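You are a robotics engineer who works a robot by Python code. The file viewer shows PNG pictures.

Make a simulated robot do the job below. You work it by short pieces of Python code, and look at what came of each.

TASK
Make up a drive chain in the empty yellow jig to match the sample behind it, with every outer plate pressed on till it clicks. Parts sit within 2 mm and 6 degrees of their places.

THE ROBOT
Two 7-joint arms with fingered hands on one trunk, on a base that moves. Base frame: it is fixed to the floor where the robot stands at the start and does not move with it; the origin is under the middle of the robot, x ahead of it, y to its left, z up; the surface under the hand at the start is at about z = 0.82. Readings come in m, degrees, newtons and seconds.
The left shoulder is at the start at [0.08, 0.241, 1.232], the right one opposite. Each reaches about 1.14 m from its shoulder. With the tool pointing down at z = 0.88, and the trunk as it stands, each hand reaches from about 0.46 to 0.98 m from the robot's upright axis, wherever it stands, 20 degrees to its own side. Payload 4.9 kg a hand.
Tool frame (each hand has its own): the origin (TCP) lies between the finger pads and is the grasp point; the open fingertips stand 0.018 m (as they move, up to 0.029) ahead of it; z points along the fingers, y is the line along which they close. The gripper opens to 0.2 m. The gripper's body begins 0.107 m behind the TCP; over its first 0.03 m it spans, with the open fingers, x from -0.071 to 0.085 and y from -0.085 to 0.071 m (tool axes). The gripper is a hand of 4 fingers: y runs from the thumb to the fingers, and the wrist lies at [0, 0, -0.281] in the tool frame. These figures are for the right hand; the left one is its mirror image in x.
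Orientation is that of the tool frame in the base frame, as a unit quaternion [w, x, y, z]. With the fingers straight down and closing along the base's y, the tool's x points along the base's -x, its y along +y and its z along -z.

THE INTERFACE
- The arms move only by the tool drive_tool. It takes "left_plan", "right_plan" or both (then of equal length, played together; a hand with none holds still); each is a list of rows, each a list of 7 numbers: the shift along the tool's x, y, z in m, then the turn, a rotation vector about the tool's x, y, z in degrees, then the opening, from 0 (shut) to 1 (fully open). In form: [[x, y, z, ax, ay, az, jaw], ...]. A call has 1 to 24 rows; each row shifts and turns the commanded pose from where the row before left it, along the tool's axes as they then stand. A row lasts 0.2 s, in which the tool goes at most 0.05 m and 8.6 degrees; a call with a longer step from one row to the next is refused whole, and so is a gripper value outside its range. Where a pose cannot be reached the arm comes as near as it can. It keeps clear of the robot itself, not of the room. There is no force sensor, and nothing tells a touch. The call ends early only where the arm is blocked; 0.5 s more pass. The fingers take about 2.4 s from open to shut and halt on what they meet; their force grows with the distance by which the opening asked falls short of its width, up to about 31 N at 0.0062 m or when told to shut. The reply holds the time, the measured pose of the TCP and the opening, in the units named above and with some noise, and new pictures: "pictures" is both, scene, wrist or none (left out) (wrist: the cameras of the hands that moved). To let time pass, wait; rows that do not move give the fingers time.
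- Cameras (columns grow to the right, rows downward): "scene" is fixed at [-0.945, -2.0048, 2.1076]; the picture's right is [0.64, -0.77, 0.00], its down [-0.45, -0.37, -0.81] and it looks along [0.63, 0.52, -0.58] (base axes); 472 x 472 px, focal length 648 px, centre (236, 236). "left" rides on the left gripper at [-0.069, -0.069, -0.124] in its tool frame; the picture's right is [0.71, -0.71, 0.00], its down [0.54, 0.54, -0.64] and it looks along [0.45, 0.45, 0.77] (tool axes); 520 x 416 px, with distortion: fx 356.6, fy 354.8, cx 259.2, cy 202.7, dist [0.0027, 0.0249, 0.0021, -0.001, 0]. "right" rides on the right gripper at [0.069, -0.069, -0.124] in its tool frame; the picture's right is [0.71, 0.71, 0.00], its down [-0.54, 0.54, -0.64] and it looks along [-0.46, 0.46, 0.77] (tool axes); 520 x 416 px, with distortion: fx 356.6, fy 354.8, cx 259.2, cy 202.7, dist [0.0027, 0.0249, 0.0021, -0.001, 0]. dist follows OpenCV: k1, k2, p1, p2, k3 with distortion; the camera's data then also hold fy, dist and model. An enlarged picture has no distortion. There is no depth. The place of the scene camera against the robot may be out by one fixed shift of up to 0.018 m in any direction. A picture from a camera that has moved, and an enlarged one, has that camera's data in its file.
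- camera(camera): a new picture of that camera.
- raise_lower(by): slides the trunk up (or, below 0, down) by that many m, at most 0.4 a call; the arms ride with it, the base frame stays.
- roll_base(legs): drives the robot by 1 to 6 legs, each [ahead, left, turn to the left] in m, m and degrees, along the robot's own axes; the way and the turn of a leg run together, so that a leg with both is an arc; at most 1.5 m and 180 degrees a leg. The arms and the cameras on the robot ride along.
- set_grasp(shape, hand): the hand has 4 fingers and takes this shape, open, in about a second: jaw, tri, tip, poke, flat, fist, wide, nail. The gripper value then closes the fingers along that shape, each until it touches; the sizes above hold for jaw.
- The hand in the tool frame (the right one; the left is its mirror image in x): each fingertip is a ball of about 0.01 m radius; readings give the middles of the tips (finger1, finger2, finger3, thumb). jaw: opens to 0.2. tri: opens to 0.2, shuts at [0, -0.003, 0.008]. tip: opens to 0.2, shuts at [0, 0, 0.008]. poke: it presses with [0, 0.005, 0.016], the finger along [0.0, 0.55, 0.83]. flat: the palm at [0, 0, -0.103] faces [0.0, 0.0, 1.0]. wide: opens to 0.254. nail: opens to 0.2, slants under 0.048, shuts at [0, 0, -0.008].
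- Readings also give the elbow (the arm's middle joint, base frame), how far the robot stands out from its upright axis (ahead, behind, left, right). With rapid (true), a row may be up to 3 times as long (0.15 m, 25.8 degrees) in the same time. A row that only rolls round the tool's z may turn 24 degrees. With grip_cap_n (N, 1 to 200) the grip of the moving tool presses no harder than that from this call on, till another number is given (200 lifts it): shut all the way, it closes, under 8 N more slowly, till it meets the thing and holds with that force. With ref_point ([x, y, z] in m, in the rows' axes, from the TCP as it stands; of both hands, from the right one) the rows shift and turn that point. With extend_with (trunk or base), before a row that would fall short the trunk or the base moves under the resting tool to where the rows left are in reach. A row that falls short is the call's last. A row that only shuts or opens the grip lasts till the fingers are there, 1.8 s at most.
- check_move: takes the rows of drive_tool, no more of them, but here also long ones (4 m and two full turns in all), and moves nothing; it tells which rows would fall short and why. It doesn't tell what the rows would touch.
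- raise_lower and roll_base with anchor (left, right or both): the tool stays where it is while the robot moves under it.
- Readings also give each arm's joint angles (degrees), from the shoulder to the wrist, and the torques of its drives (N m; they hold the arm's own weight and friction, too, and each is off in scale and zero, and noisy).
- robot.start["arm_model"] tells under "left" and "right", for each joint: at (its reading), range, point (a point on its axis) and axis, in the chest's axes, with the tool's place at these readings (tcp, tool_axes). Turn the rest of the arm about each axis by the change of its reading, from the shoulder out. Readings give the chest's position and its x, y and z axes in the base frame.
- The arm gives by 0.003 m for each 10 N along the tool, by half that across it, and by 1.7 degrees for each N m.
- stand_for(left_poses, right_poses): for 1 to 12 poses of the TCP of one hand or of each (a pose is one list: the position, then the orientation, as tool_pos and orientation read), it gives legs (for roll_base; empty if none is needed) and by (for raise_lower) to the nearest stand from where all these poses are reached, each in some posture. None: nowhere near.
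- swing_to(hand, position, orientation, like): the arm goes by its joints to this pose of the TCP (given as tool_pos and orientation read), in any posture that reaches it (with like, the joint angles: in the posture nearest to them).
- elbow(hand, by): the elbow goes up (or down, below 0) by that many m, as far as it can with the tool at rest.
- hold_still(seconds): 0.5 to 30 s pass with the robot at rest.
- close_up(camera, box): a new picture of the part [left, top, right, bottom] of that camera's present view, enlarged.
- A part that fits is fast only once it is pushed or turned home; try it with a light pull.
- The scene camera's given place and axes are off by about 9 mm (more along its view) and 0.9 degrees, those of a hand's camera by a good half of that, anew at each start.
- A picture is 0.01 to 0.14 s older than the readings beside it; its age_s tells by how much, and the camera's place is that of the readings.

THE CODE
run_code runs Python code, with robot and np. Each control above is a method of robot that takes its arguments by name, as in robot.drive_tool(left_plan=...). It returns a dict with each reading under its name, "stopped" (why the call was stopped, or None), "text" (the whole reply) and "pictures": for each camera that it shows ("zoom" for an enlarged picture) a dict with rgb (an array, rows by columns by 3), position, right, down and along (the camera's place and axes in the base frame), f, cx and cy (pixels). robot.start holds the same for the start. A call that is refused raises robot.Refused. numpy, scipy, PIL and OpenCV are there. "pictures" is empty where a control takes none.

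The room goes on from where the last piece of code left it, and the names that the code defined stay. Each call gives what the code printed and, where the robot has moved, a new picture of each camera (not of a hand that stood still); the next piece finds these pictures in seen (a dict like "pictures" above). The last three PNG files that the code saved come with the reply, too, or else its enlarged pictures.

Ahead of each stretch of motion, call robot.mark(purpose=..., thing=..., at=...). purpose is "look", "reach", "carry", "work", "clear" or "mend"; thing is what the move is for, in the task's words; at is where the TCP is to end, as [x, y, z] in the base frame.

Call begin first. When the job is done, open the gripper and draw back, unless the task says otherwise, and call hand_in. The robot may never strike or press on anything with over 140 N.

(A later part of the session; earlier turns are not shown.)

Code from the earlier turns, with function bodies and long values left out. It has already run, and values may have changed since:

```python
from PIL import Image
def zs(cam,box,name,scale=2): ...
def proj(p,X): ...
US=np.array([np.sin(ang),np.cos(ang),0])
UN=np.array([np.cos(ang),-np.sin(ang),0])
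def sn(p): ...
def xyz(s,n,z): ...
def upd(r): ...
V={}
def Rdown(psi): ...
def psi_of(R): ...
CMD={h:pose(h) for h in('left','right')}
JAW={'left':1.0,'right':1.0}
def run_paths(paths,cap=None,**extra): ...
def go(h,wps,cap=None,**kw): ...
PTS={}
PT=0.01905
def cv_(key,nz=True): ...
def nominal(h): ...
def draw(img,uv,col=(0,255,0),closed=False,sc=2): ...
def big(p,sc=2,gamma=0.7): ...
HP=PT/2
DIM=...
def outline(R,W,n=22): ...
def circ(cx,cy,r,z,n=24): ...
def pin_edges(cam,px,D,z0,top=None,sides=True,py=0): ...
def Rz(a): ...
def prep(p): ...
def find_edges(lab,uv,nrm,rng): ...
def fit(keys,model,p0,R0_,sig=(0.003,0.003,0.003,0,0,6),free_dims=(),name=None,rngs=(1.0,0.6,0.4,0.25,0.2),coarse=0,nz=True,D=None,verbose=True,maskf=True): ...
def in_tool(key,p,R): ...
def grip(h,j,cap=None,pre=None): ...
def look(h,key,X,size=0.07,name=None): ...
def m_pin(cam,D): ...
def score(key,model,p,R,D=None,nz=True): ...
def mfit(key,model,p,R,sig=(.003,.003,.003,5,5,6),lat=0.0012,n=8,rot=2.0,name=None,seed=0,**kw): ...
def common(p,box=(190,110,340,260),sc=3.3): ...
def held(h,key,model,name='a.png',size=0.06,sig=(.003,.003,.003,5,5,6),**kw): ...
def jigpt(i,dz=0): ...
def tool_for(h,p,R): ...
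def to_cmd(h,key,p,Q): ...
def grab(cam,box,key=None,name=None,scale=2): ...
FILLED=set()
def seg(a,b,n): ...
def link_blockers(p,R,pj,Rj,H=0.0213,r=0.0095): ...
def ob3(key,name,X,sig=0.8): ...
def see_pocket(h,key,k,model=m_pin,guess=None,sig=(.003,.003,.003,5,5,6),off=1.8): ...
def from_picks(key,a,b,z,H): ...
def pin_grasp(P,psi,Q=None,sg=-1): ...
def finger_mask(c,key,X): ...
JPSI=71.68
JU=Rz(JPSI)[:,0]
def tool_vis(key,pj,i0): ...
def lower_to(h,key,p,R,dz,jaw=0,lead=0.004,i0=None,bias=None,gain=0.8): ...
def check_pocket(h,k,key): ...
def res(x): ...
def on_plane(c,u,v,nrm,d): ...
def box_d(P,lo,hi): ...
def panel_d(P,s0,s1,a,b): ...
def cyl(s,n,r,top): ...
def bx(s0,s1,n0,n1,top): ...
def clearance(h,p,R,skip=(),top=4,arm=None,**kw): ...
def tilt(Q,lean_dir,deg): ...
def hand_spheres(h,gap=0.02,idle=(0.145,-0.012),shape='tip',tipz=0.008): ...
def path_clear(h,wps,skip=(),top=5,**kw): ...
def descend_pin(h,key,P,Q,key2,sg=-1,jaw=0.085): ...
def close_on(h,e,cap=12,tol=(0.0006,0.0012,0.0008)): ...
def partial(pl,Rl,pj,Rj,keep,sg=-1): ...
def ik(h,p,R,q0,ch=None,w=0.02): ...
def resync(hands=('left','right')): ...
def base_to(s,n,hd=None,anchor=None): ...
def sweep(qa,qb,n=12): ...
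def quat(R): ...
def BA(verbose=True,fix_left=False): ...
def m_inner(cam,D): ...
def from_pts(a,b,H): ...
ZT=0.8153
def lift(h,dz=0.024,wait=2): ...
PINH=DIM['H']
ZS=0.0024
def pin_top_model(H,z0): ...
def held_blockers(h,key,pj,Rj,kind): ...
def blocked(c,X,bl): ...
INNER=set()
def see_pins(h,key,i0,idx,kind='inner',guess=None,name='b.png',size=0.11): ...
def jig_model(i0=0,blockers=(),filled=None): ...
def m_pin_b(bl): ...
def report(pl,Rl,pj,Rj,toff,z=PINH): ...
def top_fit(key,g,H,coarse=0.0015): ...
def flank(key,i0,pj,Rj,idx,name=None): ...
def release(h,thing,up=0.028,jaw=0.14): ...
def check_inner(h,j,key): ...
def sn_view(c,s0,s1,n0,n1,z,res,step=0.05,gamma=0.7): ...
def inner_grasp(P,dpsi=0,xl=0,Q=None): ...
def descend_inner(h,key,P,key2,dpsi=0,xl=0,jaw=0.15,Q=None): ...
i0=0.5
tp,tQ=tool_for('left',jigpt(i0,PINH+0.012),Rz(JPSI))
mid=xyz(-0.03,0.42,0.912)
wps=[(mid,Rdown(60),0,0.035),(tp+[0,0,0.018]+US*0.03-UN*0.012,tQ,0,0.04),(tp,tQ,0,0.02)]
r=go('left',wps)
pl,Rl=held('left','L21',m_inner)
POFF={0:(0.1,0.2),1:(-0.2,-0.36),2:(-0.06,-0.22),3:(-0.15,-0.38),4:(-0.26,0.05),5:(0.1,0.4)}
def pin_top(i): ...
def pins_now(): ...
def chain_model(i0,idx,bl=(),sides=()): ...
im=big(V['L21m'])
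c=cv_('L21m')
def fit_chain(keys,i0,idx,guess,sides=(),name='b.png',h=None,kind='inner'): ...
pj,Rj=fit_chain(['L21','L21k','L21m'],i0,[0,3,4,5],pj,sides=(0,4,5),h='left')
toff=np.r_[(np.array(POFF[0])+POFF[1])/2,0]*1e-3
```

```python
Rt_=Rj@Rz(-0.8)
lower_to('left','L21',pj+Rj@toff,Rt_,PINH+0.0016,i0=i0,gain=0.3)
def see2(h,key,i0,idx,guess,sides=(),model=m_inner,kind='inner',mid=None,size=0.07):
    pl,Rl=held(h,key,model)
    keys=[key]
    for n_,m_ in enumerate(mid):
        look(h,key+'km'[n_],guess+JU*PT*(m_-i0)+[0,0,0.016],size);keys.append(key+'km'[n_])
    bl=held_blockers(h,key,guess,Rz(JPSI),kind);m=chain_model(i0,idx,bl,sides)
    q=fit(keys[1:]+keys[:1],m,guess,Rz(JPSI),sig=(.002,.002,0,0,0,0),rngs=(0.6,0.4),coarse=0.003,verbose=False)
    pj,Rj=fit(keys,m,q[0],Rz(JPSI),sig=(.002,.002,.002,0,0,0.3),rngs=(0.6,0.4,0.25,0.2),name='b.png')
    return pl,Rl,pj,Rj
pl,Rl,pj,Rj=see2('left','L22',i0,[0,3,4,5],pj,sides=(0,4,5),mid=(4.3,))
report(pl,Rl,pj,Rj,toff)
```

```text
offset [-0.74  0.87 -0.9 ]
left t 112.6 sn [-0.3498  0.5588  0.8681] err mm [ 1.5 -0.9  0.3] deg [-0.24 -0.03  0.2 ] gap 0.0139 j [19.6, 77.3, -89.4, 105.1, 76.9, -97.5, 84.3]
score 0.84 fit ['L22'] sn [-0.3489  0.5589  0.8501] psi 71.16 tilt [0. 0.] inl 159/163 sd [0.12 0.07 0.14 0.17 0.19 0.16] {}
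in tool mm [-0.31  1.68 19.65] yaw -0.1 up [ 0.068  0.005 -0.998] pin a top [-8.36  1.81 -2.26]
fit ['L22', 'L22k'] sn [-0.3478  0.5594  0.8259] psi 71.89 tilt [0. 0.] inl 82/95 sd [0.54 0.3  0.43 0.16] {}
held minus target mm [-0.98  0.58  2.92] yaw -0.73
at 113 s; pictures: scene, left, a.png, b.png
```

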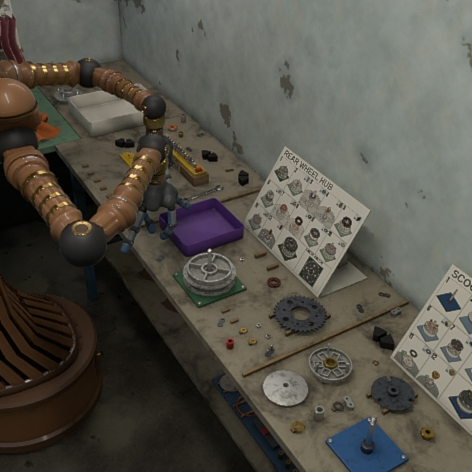

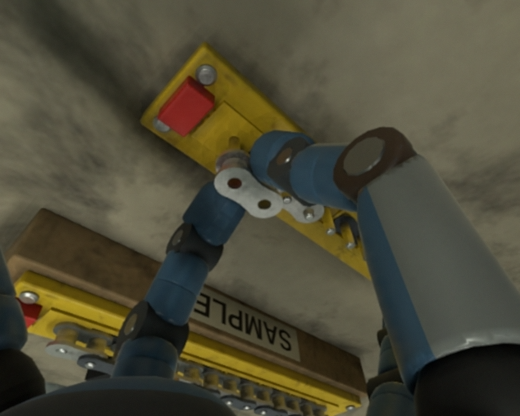

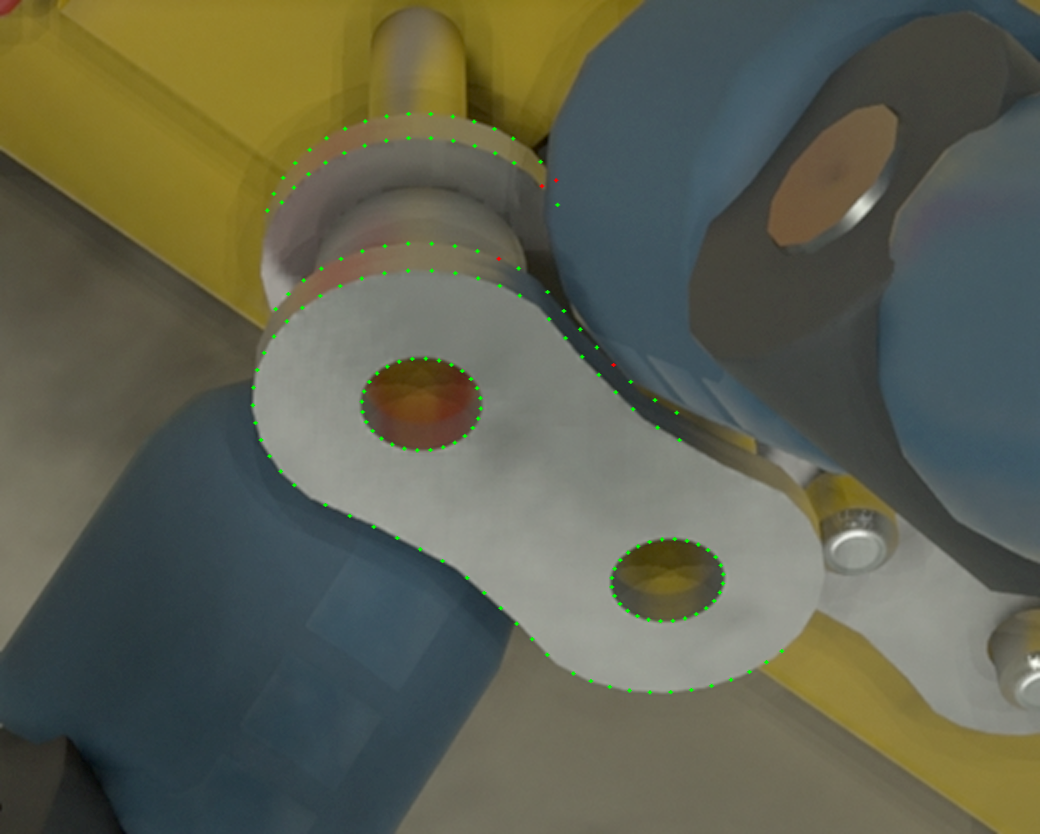

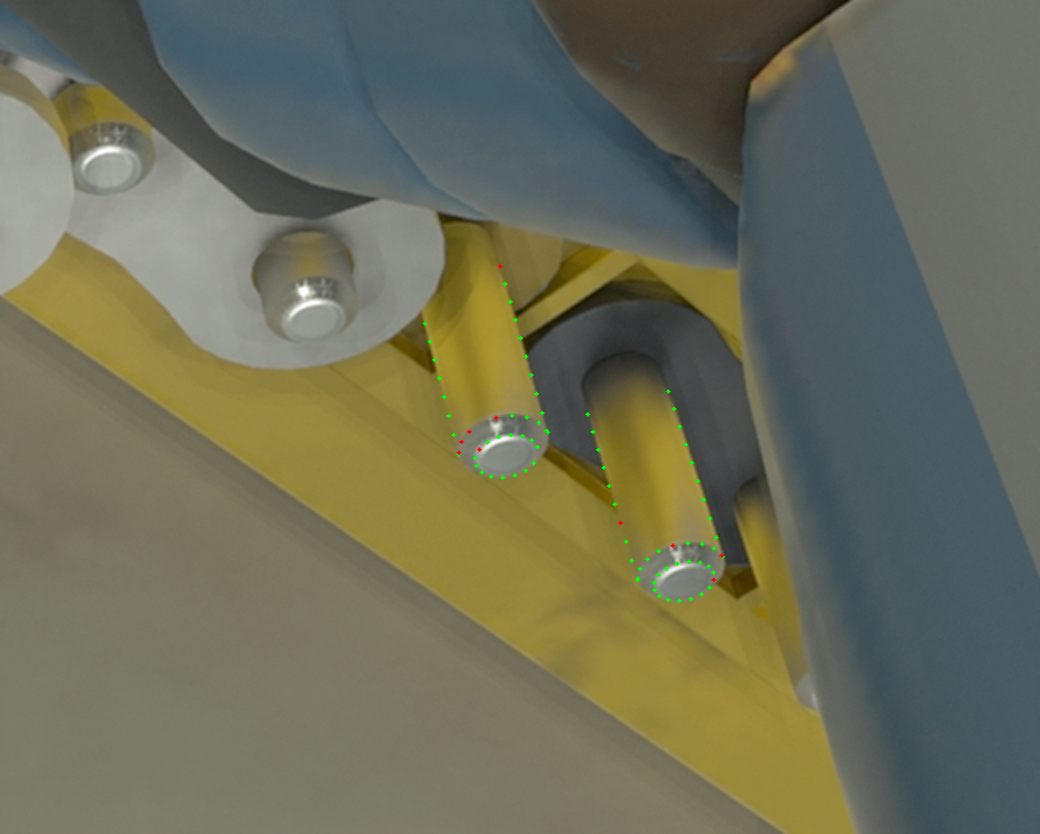

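```python
def chain_model(i0,idx,bl=(),sides=()):
    def m(cam,D):
        Ps=[];Ts=[]
        for i in idx:
            o=np.array(POFF.get(i,(0,0)))*1e-3;H=pin_top(i)
            z0=0.004 if i in sides else 0.017
            p,t=pin_edges(cam,(i-i0)*PT+o[0],D,z0,top=H,sides=z0<H-0.003,py=o[1]);Ps.append(p);Ts.append(t)
        P=np.vstack(Ps);return P,np.vstack(Ts),~blocked(cam,P,bl)
    return m
def fit_chain(keys,i0,idx,guess,sides=(),name='b.png',h=None,kind='inner',coarse=0):
    bl=held_blockers(h,sorted(keys)[0],guess,Rz(JPSI),kind) if h else ()
    m=chain_model(i0,idx,bl,sides)
    if coarse: guess=fit(keys,m,guess,Rz(JPSI),sig=(.002,.002,0,0,0,0),rngs=(0.6,0.4),coarse=coarse,verbose=False,maskf=False)[0]
    return fit(keys,m,guess,Rz(JPSI),sig=(.002,.002,.002,0,0,0.3),rngs=(0.6,0.4,0.25,0.2),name=name,maskf=False)
pj,Rj=fit_chain(['L22k','L22'],i0,[0,2,3,4,5],pj,sides=(0,4,5),h='left')
report(pl,Rl,pj,Rj,toff)
print(flank('L22',i0,pj,Rj,[2]),flank('L22k',i0,pj,Rj,[2,3,4,5]))
```

```text
fit ['L22k', 'L22'] sn [-0.3493  0.5589  0.8272] psi 72.04 tilt [0. 0.] inl 165/212 sd [0.19 0.12 0.18 0.06] {}
held minus target mm [0.43 0.08 1.64] yaw -0.89
 pin 2 [0.2  0.63] score 0.41
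 pin 2 [0.24 0.6 ] score 0.43
 pin 3 [-1.21  0.43] score 0.39
 pin 4 [-0.25  0.07] score 0.82
 pin 5 [0.1  0.37] score 0.83
{} {4: array([-2.51950124e-04,  6.58398439e-05,  0.00000000e+00]), 5: array([0.00010061, 0.00037306, 0.        ])}
at 113 s; pictures: b.png
```

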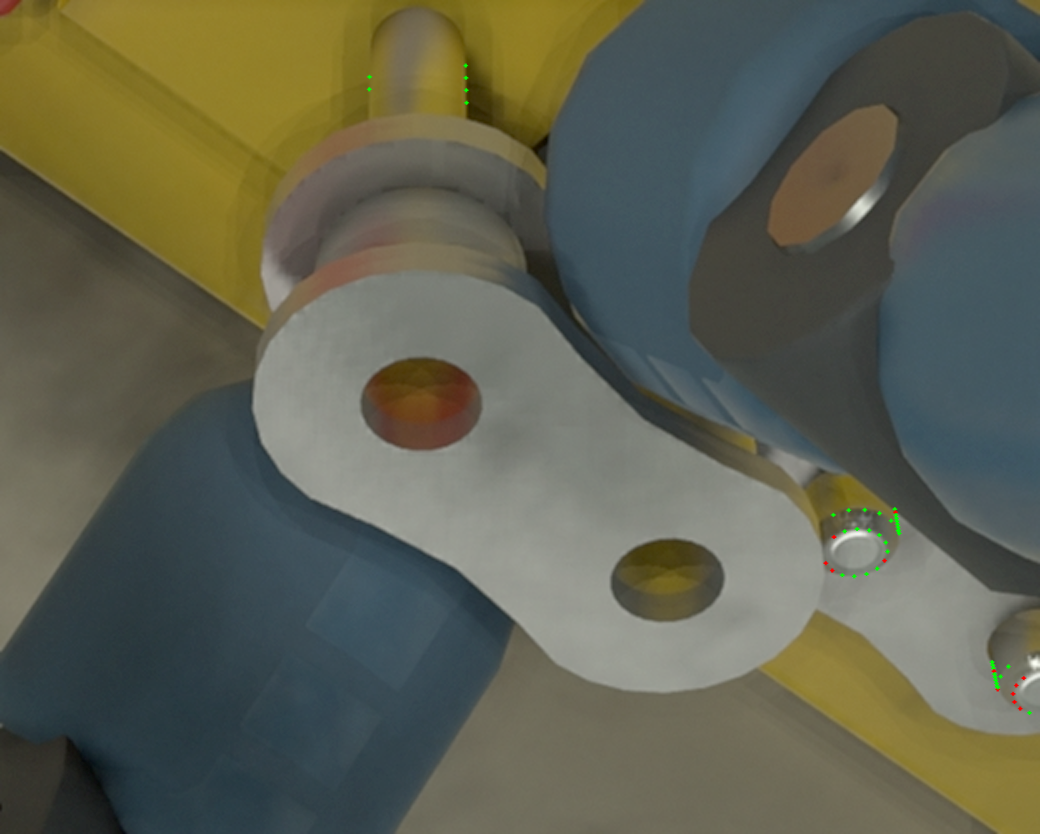

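```python
DIM['bz']=0.0022
def chain_model(i0,idx,bl=(),sides=(),feet=()):
    def m(cam,D):
        Ps=[];Ts=[]
        for i in idx:
            o=np.array(POFF.get(i,(0,0)))*1e-3;H=pin_top(i);px=(i-i0)*PT+o[0]
            z0=0.004 if i in sides else 0.017
            p,t=pin_edges(cam,px,D,z0,top=H,sides=z0<H-0.003,py=o[1]);Ps.append(p);Ts.append(t)
            if i in feet:
                v=cam[:2]-[px,o[1]];a=np.arctan2(v[1],v[0])+np.radians(np.linspace(-85,85,20));z=D['bz'] if i in(0,13) else 0.0025
                Ps.append(np.c_[px+D['r']*np.cos(a),o[1]+D['r']*np.sin(a),np.full(20,z)]);Ts.append(np.c_[-np.sin(a),np.cos(a),np.zeros(20)])
        P=np.vstack(Ps);return P,np.vstack(Ts),~blocked(cam,P,bl)
    return m
def fit_chain(keys,i0,idx,guess,sides=(),feet=(),name='b.png',h=None,kind='inner',coarse=0,free=()):
    bl=held_blockers(h,sorted(keys)[0],guess,Rz(JPSI),kind) if h else ()
    m=chain_model(i0,idx,bl,sides,feet)
    if coarse: guess=fit(keys,m,guess,Rz(JPSI),sig=(.002,.002,0,0,0,0),rngs=(0.6,0.4),coarse=coarse,verbose=False,maskf=False)[0]
    return fit(keys,m,guess,Rz(JPSI),sig=(.002,.002,.002,0,0,0.3),rngs=(0.6,0.4,0.25,0.2),name=name,maskf=False,free_dims=free)
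q=fit_chain(['L21m','L21','L21k'],i0,[0,4,5],xyz(-0.3494,0.5592,0.8253),sides=(0,4,5),feet=(0,5),h='left',free=('bz',),name='a.png')
DIM['bz']=q[2]['bz']
look('left','L22m',jigpt(-0.3,0.005),0.06)
for g in (xyz(-0.3478,0.5594,0.8259),xyz(-0.3493,0.5589,0.8272)):
    pj,Rj=fit_chain(['L22k','L22','L22m'],i0,[0,4,5],g,sides=(0,4,5),feet=(0,5),h='left');report(pl,Rl,pj,Rj,toff)
print(flank('L22k',i0,pj,Rj,[2,3,4,5],'c.png'))
```

```text
fit ['L21m', 'L21', 'L21k'] sn [-0.3494  0.5592  0.8252] psi 72.08 tilt [0. 0.] inl 165/194 sd [0.1  0.05 0.12 0.04] {'bz': np.float64(2.37)}
fit ['L22k', 'L22', 'L22m'] sn [-0.3491  0.559   0.827 ] psi 72.10 tilt [0. 0.] inl 149/159 sd [0.06 0.04 0.09 0.02] {}
held minus target mm [0.29 0.24 1.81] yaw -0.95
fit ['L22k', 'L22', 'L22m'] sn [-0.3491  0.559   0.827 ] psi 72.10 tilt [0. 0.] inl 152/161 sd [0.06 0.04 0.08 0.02] {}
held minus target mm [0.29 0.24 1.8 ] yaw -0.95
 pin 2 [0.22 0.64] score 0.43
 pin 3 [-0.04 -0.3 ] score 0.63
 pin 4 [-0.22  0.06] score 0.82
 pin 5 [0.16 0.35] score 0.82
{3: array([-4.32137440e-05, -2.96826171e-04,  0.00000000e+00]), 4: array([-2.17273146e-04,  6.23598224e-05,  0.00000000e+00]), 5: array([0.00015855, 0.00034962, 0.        ])}
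at 113 s; pictures: a.png, b.png, c.png
```

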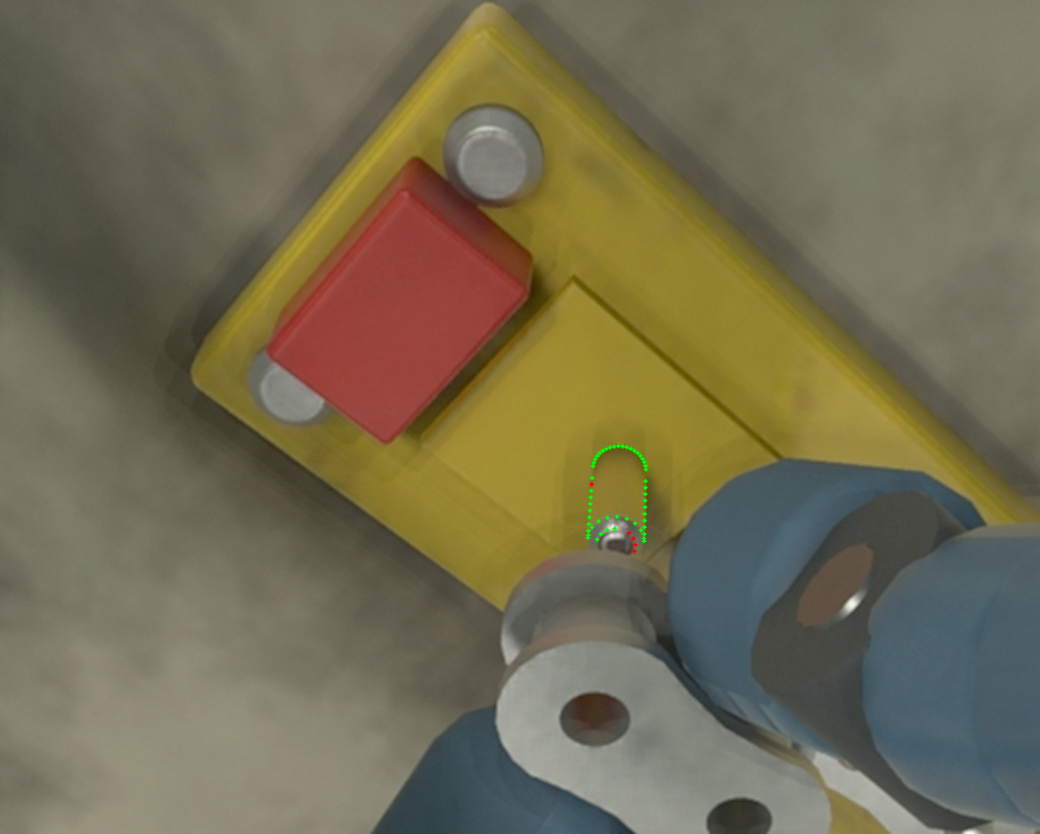

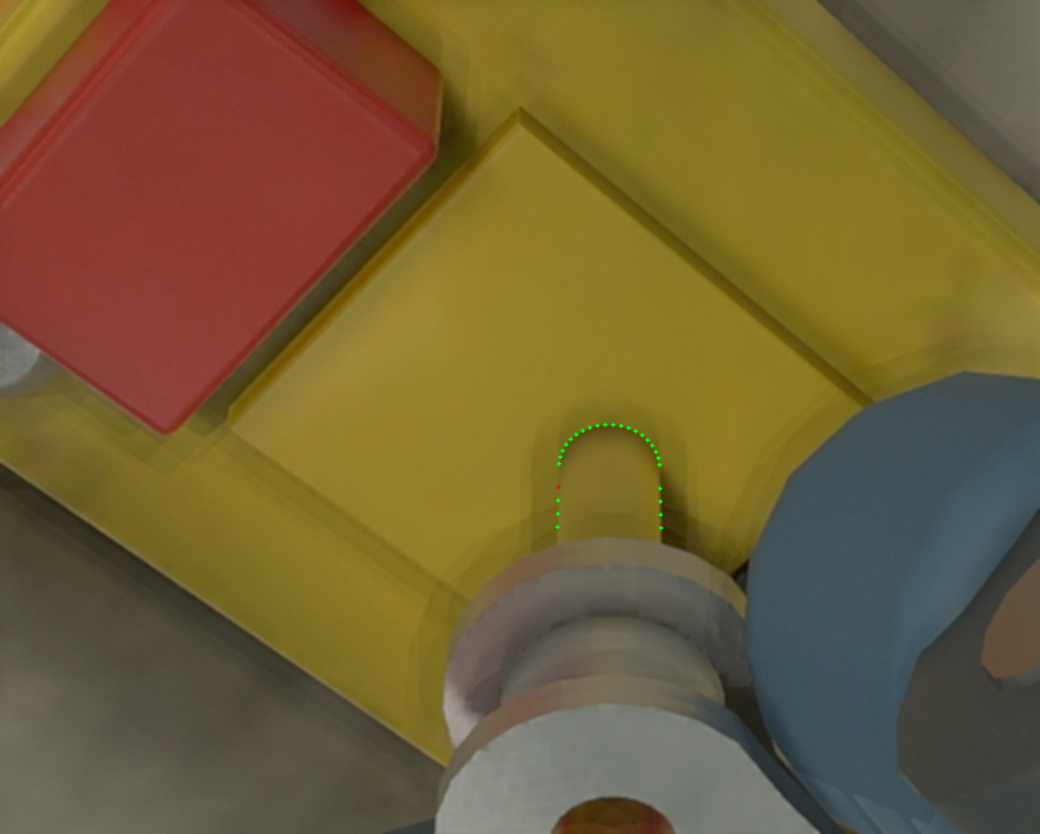

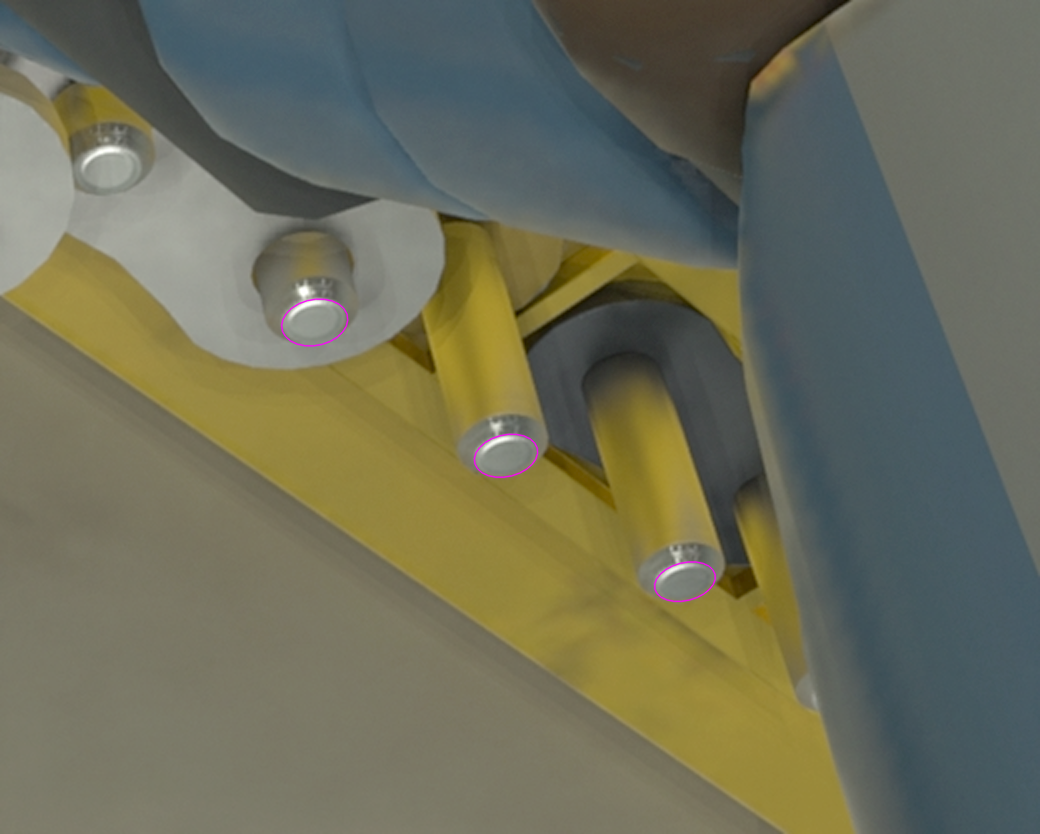

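```python
robot.mark(purpose='work',thing='inner link onto its pins',at=list(tool_for('left',jigpt(i0,0.008),Rz(JPSI))[0]))
def slide(h,key,p,R,dz,jaw=0,step=0.0022):
    tp,tQ=to_cmd(h,key,*tool_for(h,p+[0,0,dz],R));z0=CMD[h][0][2]
    n=max(1,int(np.ceil((z0-0.0005-tp[2])/step)))
    path=[(np.r_[tp[:2],z0-0.0005],tQ,jaw)]+[(np.r_[tp[:2],z0-0.0005+(tp[2]-z0+0.0005)*k/n],tQ,jaw) for k in range(1,n+1)]
    return run_paths({h:path})
Rt_=Rj@Rz(-0.9)
r=slide('left','L22',pj+Rj@toff,Rt_,0.0145);print(r['left_fingertips'])
pl,Rl=held('left','L23',m_inner)
look('left','L23k',jigpt(4.3,0.016),0.07);look('left','L23m',jigpt(-0.3,0.005),0.06)
pj,Rj=fit_chain(['L23k','L23m'],i0,[0,3,4,5],jigpt(i0,0.001),sides=(0,4,5),feet=(0,5),h='left',coarse=0.003);report(pl,Rl,pj,Rj,toff)
```

```text
left t 114.2 sn [-0.3483  0.5578  0.8603] err mm [0.9 1.2 1.1] deg [-0.12  0.06  0.16] gap 0.014 j [19.8, 76.6, -90.0, 104.9, 76.1, -97.1, 84.1]
[[-0.1315, -0.0004, -0.0025], [-0.0002, 0.0164, 0.0076], [0.1319, 0.0, -0.0018], [0.0006, -0.0164, 0.0085]]
score 0.83 fit ['L23'] sn [-0.3473  0.5583  0.841 ] psi 71.44 tilt [-0.8 -0.3] inl 163/164 sd [0.13 0.07 0.15 0.16 0.19 0.17] {}
in tool mm [-0.47  1.68 19.6 ] yaw -0.3 up [ 0.081  0.002 -0.997] pin a top [-8.23  1.77 -2.42]
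fit ['L23k', 'L23m'] sn [-0.3477  0.5582  0.8264] psi 72.06 tilt [0. 0.] inl 144/168 sd [0.14 0.09 0.13 0.06] {}
held minus target mm [ 0.44 -0.03 -6.72] yaw -0.62
at 114 s; pictures: scene, left, a.png, b.png
```

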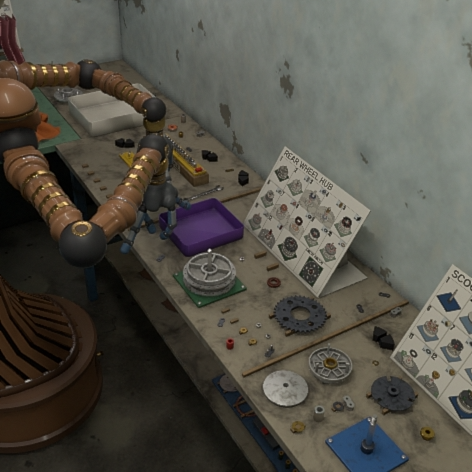

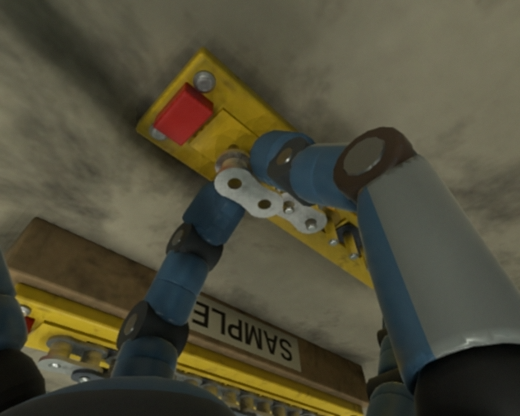

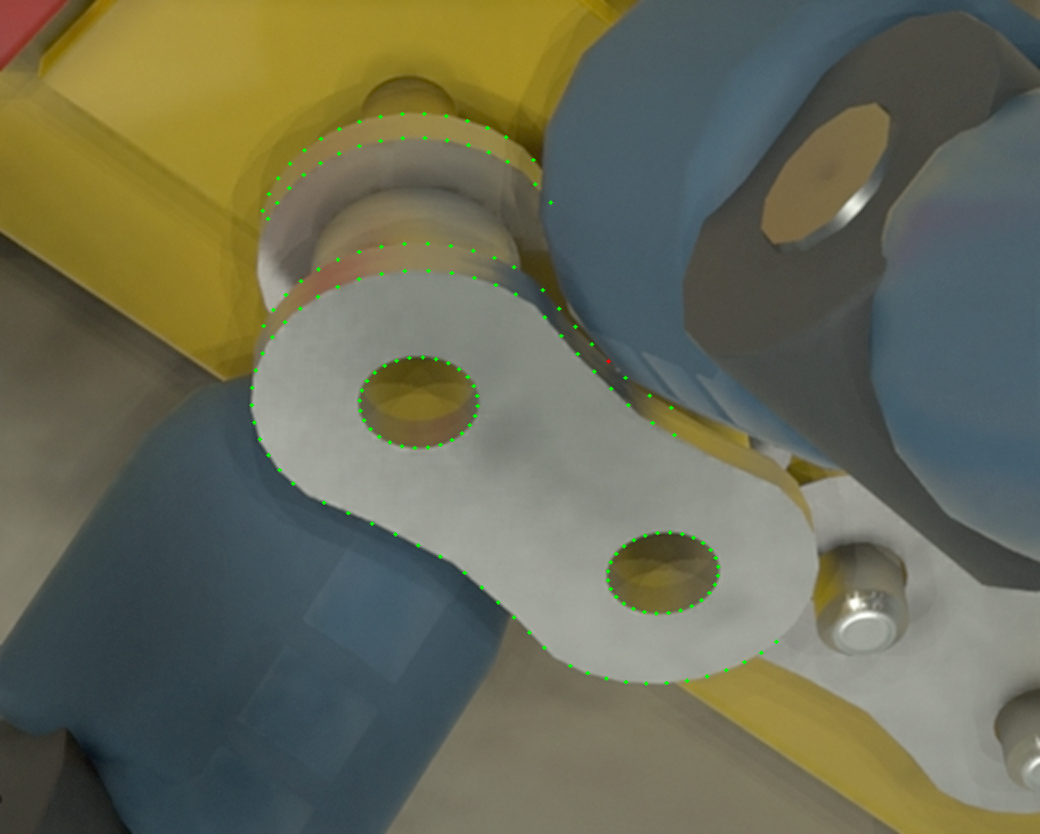

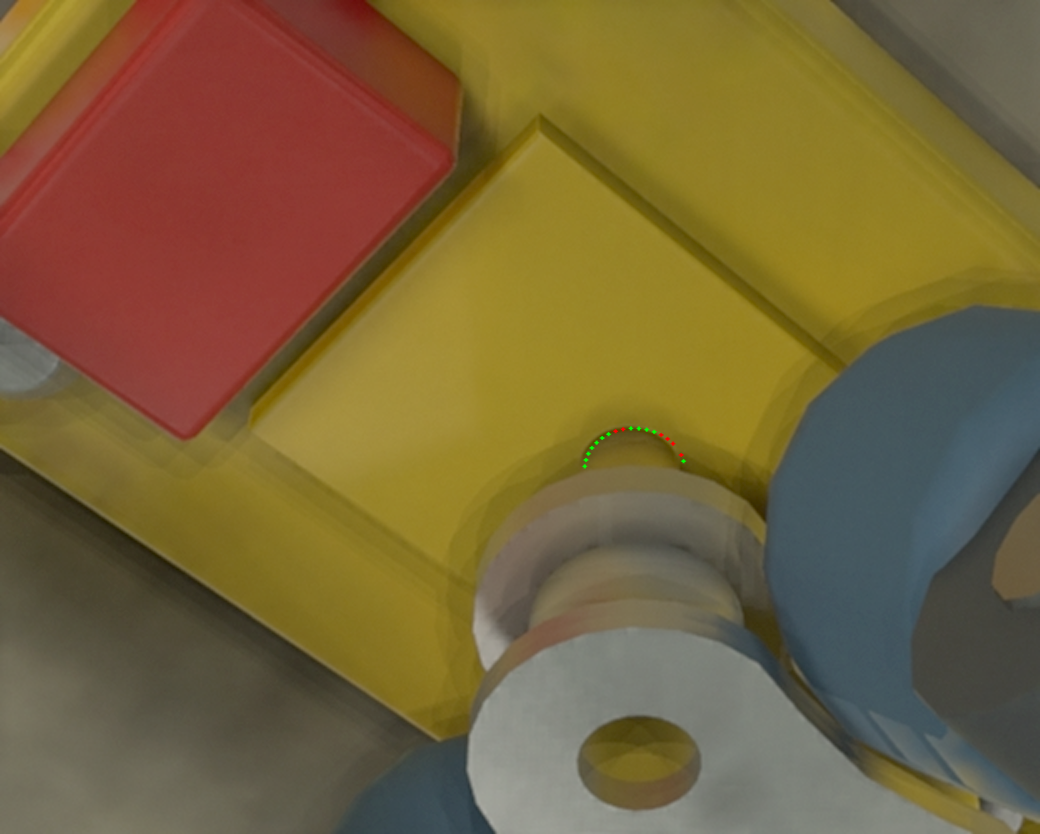

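```python
p,R=CMD['left']
run_paths({'left':[(p-[0,0,z],R,0) for z in(0.002,0.004,0.0062)]})
release('left','inner link',up=0.03,jaw=0.14)
INNER.add(0)
look('left','L24',jigpt(1.0,0.012),0.085)
pl,Rl=mfit('L24',m_inner,jigpt(0.5,ZS),Rz(JPSI),name='a.png',coarse=0.004)
look('left','L24k',jigpt(3.3,0.016),0.08)
pl2,Rl2=mfit('L24k',m_inner,jigpt(2.5,ZS),Rz(JPSI),name='b.png',coarse=0.004)
print(Rz(JPSI).T@(pl2-pl)*1e3)
```

```text
left t 115.2 sn [-0.3493  0.557   0.8546] err mm [-0.2  0.5  1.6] deg [-0.05 -0.03  0.06] gap 0.014 j [19.7, 76.2, -90.4, 104.8, 75.5, -96.8, 84.0]
left t 117.5 sn [-0.3495  0.5564  0.885 ] err mm [-0.8  0.5  2. ] deg [-0.05 -0.03  0.06] gap 0.028 j [19.5, 77.6, -87.8, 105.6, 77.7, -99.1, 84.6]
score 0.77 fit ['L24'] sn [-0.3484  0.5579  0.8277] psi 72.78 tilt [0.7 0.1] inl 163/169 sd [0.14 0.1  0.25 0.23 0.21 0.19] {}
score 0.64 fit ['L24k'] sn [-0.3091  0.5587  0.8263] psi 70.65 tilt [ 0.7 -0.4] inl 41/44 sd [1.19 0.7  1.41 0.43 1.26 0.45] {}
[39.2602942  -0.78296047 -1.44447155]
at 118 s; pictures: scene, left, a.png, b.png
```

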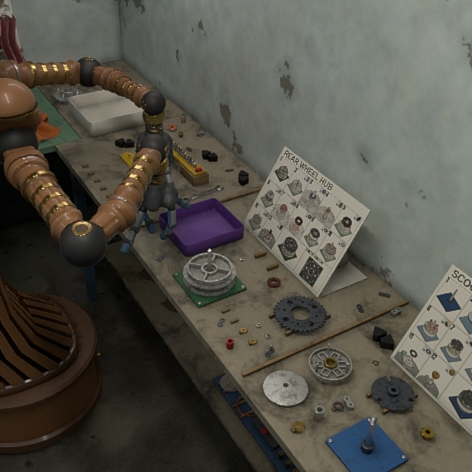

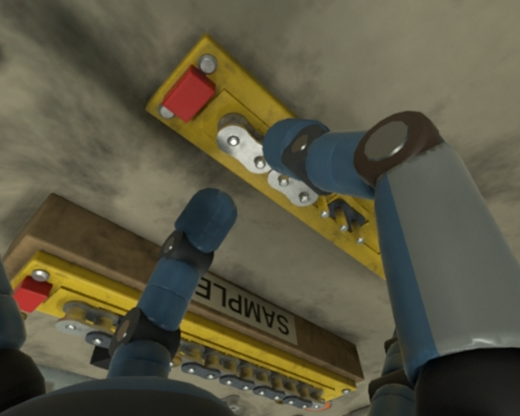

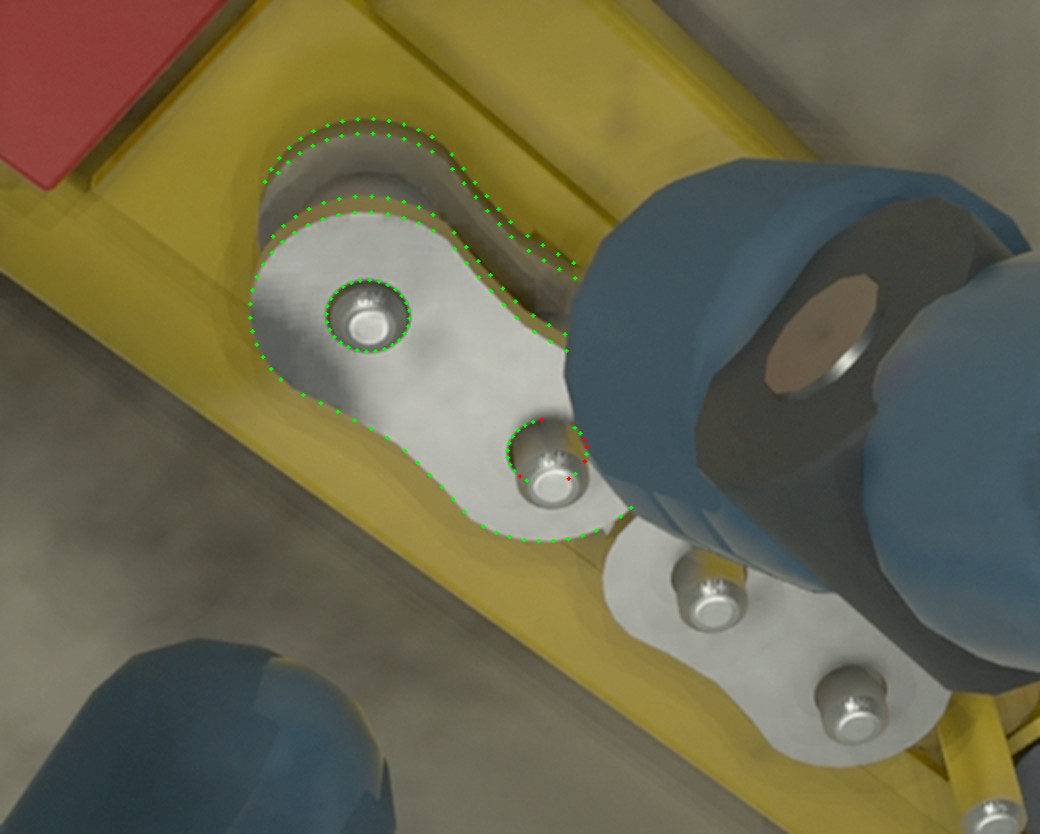

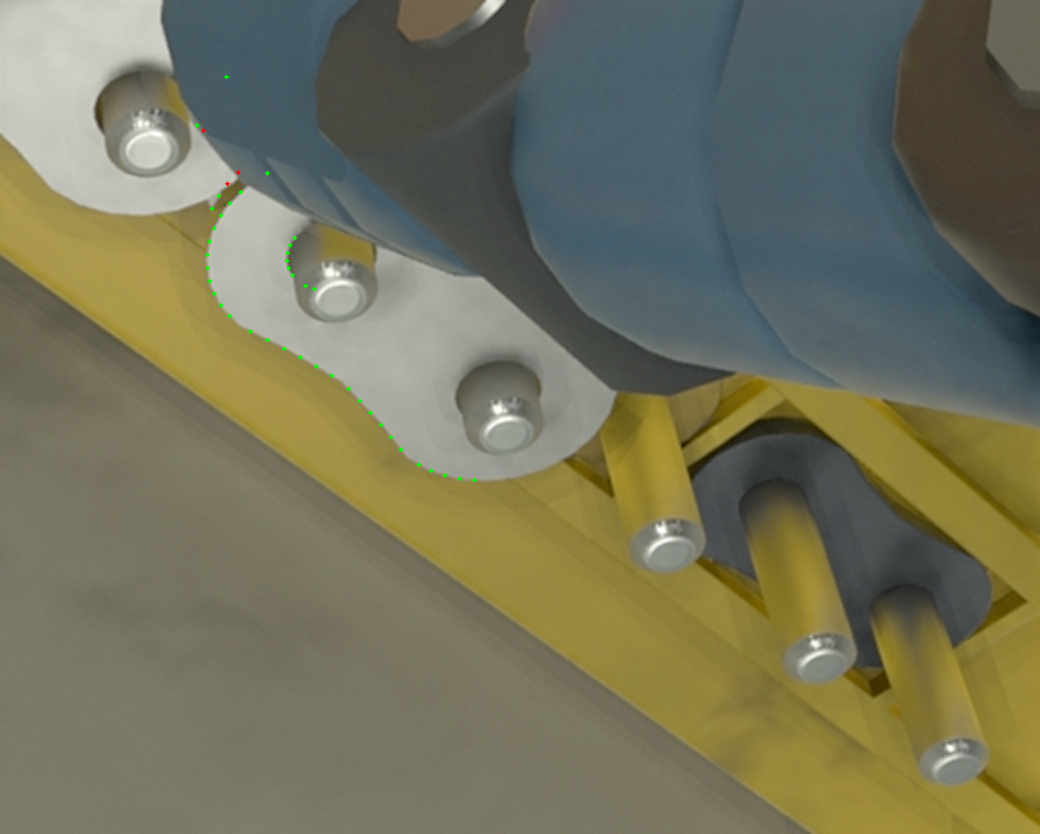

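```python
grab('left',[0,250,200,410],'L25a','a.png');grab('left',[180,290,337,416],'L25b','b.png')
p,R=CMD['right'];print(sn(p),psi_of(R))
for dz in (0,0.02,0.04): print(dz,clearance('right',p+[0,0,dz],R,gap=0.2))
p,R=CMD['left'];print(sn(p),psi_of(R))
for dz in (0,0.02,0.04): print(dz,clearance('left',p+[0,0,dz],R,gap=0.2,shape='jaw'))
print({k:(np.round(sn(v),3)) for k,v in PTS.items()})
```

```text
[-0.72448459  0.39057888  0.92907781] 5.401839164406286
0 hub 10 axle 23 purple 64 table 94
0.02 axle 23 hub 30 purple 84 table 114
0.04 axle 27 hub 50 purple 104 table 134
[-0.34973955  0.55735185  0.88303001] 71.05301426106458
0 sample 11 sample chain 15 jig pins 24 table 41
0.02 sample 24 sample chain 26 jig pins 44 table 61
0.04 sample chain 36 sample 42 jig pins 64 table 81
{'I3a': array([-0.066,  0.908,  0.829]), 'I3b': array([-0.063,  0.889,  0.829]), 'O1a': array([-0.16 ,  0.8  ,  0.817]), 'O1b': array([-0.14 ,  0.8  ,  0.817]), 'P1a': array([-0.459,  0.413,  0.837]), 'P1b': array([-0.441,  0.407,  0.837]), 'bear': array([0.036, 0.819, 0.827]), 'bush': array([-0.037,  0.822,  0.834]), 'nut': array([-0.369,  0.435,  0.82 ]), 'pinL': array([-0.111,  0.559,  0.843]), 'pinR': array([-0.358,  0.56 ,  0.843]), 'red1': array([-0.395,  0.548,  0.835]), 'red2': array([-0.381,  0.548,  0.835]), 'red3': array([-0.38 ,  0.571,  0.835]), 'red4': array([-0.396,  0.571,  0.835]), 'ring': array([-0.476,  0.614,  0.822]), 's0': array([-0.358,  0.715,  0.882]), 's1': array([-0.339,  0.715,  0.886]), 's10': array([-0.167,  0.715,  0.886]), 's11': array([-0.148,  0.714,  0.886]), 's12': array([-0.129,  0.714,  0.886]), 's13': array([-0.11 ,  0.714,  0.882]), 's2': array([-0.32 ,  0.715,  0.886]), 's3': array([-0.3  ,  0.715,  0.886]), 's4': array([-0.281,  0.715,  0.886]), 's5': array([-0.262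,  0.715,  0.886]), 's6': array([-0.243,  0.715,  0.886]), 's7': array([-0.224,  0.715,  0.886]), 's8': array([-0.205,  0.715,  0.886]), 's9': array([-0.186,  0.715,  0.886]), 'scrLB': array([-0.078,  0.576,  0.828]), 'scrLF': array([-0.078,  0.542,  0.828]), 'scrRB': array([-0.39 ,  0.577,  0.828]), 'scrRF': array([-0.39 ,  0.543,  0.828]), 'k1': array([-0.311,  0.551,  0.827]), 'k2': array([-0.311,  0.568,  0.828]), 'k3': array([-0.273,  0.551,  0.827]), 'k4': array([-0.273,  0.568,  0.828]), 'I1a': array([0.072, 0.385, 0.829]), 'I1b': array([0.084, 0.4  , 0.829]), 'I2a': array([-0.03 ,  0.442,  0.83 ]), 'I2b': array([-0.014,  0.453,  0.83 ]), 'p6B': array([-0.121,  0.567,  0.827]), 'p6F': array([-0.121,  0.551,  0.827]), 'stB': array([-0.093,  0.572,  0.827]), 'stF': array([-0.093,  0.546,  0.827]), 'washer': array([0.025, 0.687, 0.816])}
at 118 s; pictures: a.png, b.png
```

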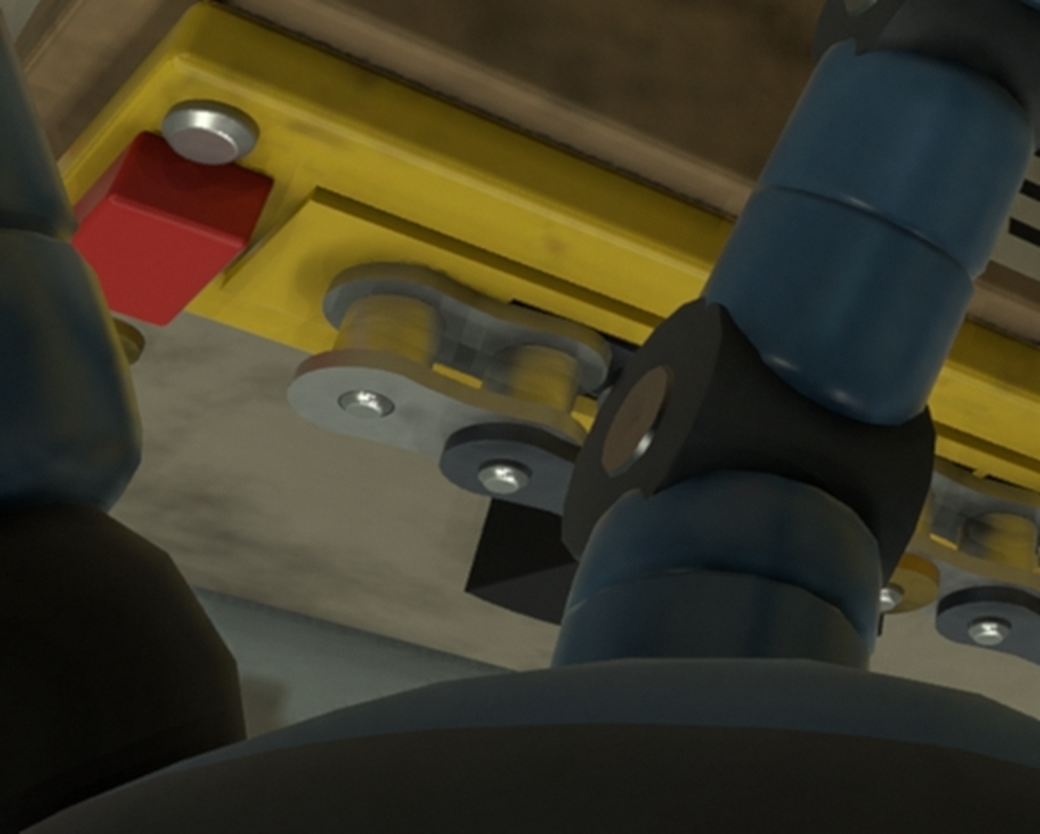

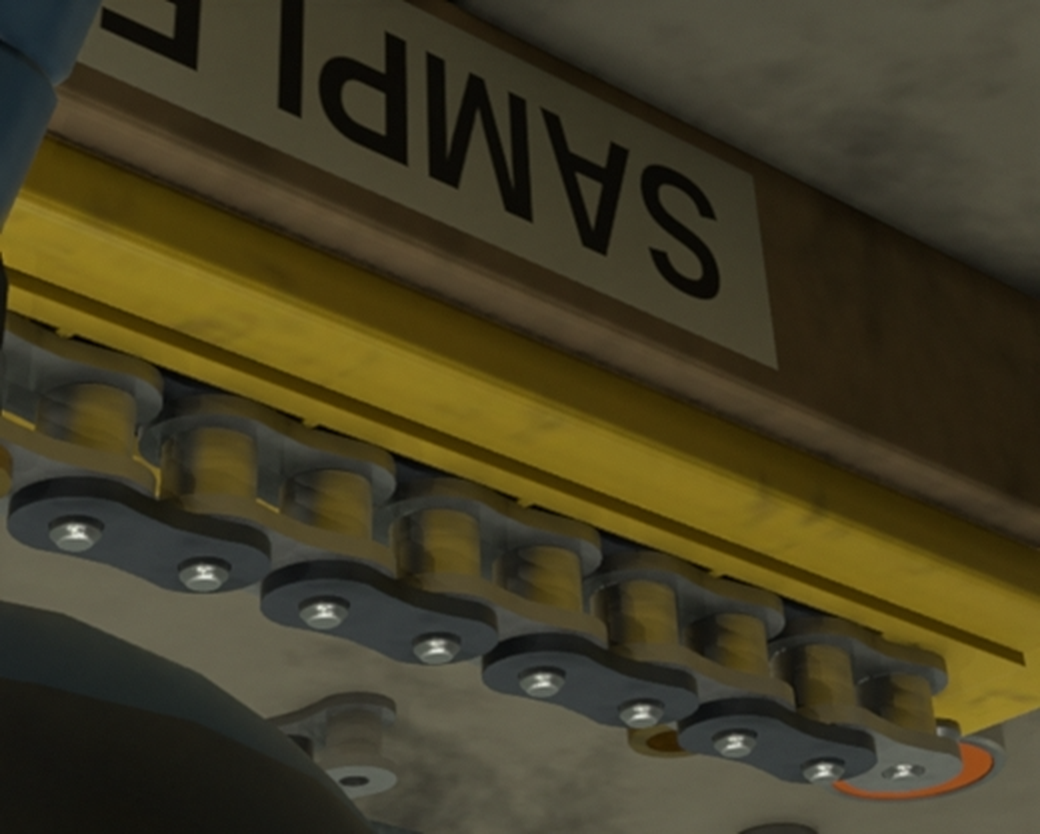

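```python
def m_plate(cam,D):
    R,W,t=D['R'],D['W'],D['ot']
    P,N=outline(R,W);T=np.c_[-N[:,1],N[:,0],np.zeros(len(N))];v=cam[:2]-P;f=(N*v).sum(1)/np.linalg.norm(v,axis=1)
    tanv=np.linalg.norm(cam[:2])/cam[2]
    Ps=[np.c_[P,np.full(len(P),t)],np.c_[P,np.zeros(len(P))]];Ts=[T,T];Ok=[np.ones(len(P),bool),f*tanv*t>0.0005]
    for px in(-HP,HP):
        p,tt,_=circ(px,0,D['oh'],t,28);Ps.append(p);Ts.append(tt);Ok.append(np.ones(28,bool))
    return np.vstack(Ps),np.vstack(Ts),np.concatenate(Ok)
DIM['ot']=0.0024
P=from_picks('R30',(645,312),(461,518),ZT,0.0024)
q=fit('R30',m_plate,*P,sig=(.003,.003,.0005,0,0,3),free_dims=('oh','ot'),name='a.png')
PO3=(q[0],q[1] if np.cos(np.radians(psi_of(q[1])-5))>0 else q[1]@Rz(180));print(psi_of(PO3[1]))
robot.mark(purpose='reach',thing='outer plate',at=list(PO3[0]+[0,0,0.015]))
r=upd(robot.set_grasp(shape='nail',hand='right'));JAW['right']=1.0
print(r['right_fingertips'],r['time'])
```

```text
pitch 0.018972904751431298
fit ['R30'] sn [-0.7265  0.3943  0.8154] psi -169.58 tilt [0. 0.] inl 146/146 sd [0.07 0.09 0.3  0.1 ] {'oh': np.float64(3.17), 'ot': np.float64(2.27)}
10.420140924476618
[[0.1423, -0.0004, -0.0098], [0.0003, 0.1077, 0.0094], [-0.1434, 0.0003, -0.0099], [0.0004, -0.1095, 0.0095]] 118.4
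at 118 s; pictures: scene, right, a.png
```

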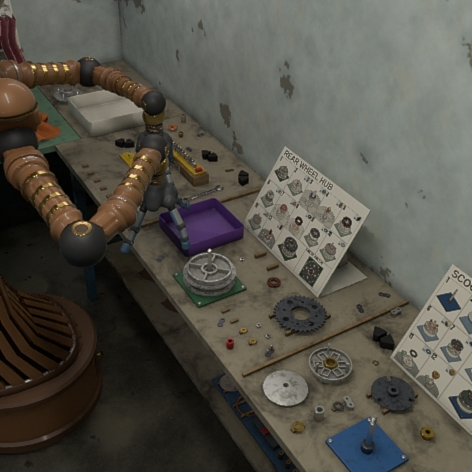

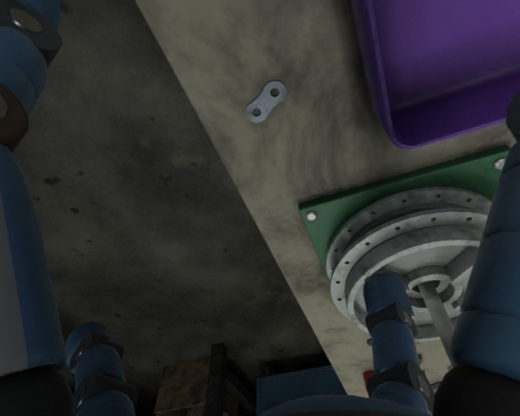

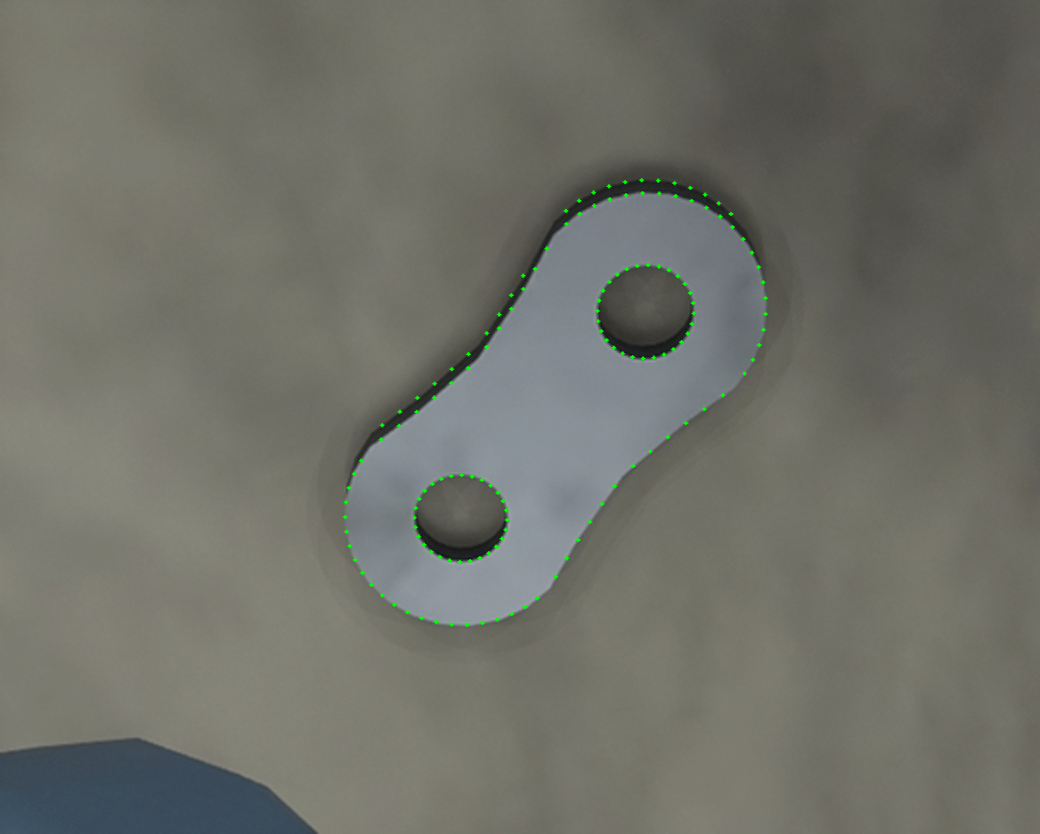

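```python
DIM['oh']=0.00317;DIM['ot']=0.00235
Q=Rdown(psi_of(PO3[1]));hp=PO3[0]+[0,0,0.048]
wps=[(np.r_[hp[:2],0.925],Q,0.5),(hp,Q,0.13,0.02)]
print(path_clear('right',wps))
r=go('right',wps);print(r['right_fingertips'])
look('right','R31',PO3[0]+[0,0,0.012],0.09,'a.png')
zs('scene',[135,235,180,280],'b.png');
```

```text
12 rows; purple -1 hub 7 axle 25 strip 102 wrench 180
right t 121.6 sn [-0.7263  0.393   0.8623] err mm [-1.2  0.7 -1.1] deg [-0.02  0.23 -0.32] gap 0.0424 j [92.9, 78.5, -98.6, 137.2, 75.9, -92.8, 106.2]
[[0.1463, 0.0002, -0.0127], [0.0002, 0.0244, -0.0076], [-0.142, -0.0002, -0.0094], [-0.0006, -0.0301, -0.0067]]
at 122 s; pictures: scene, right, a.png, b.png
```

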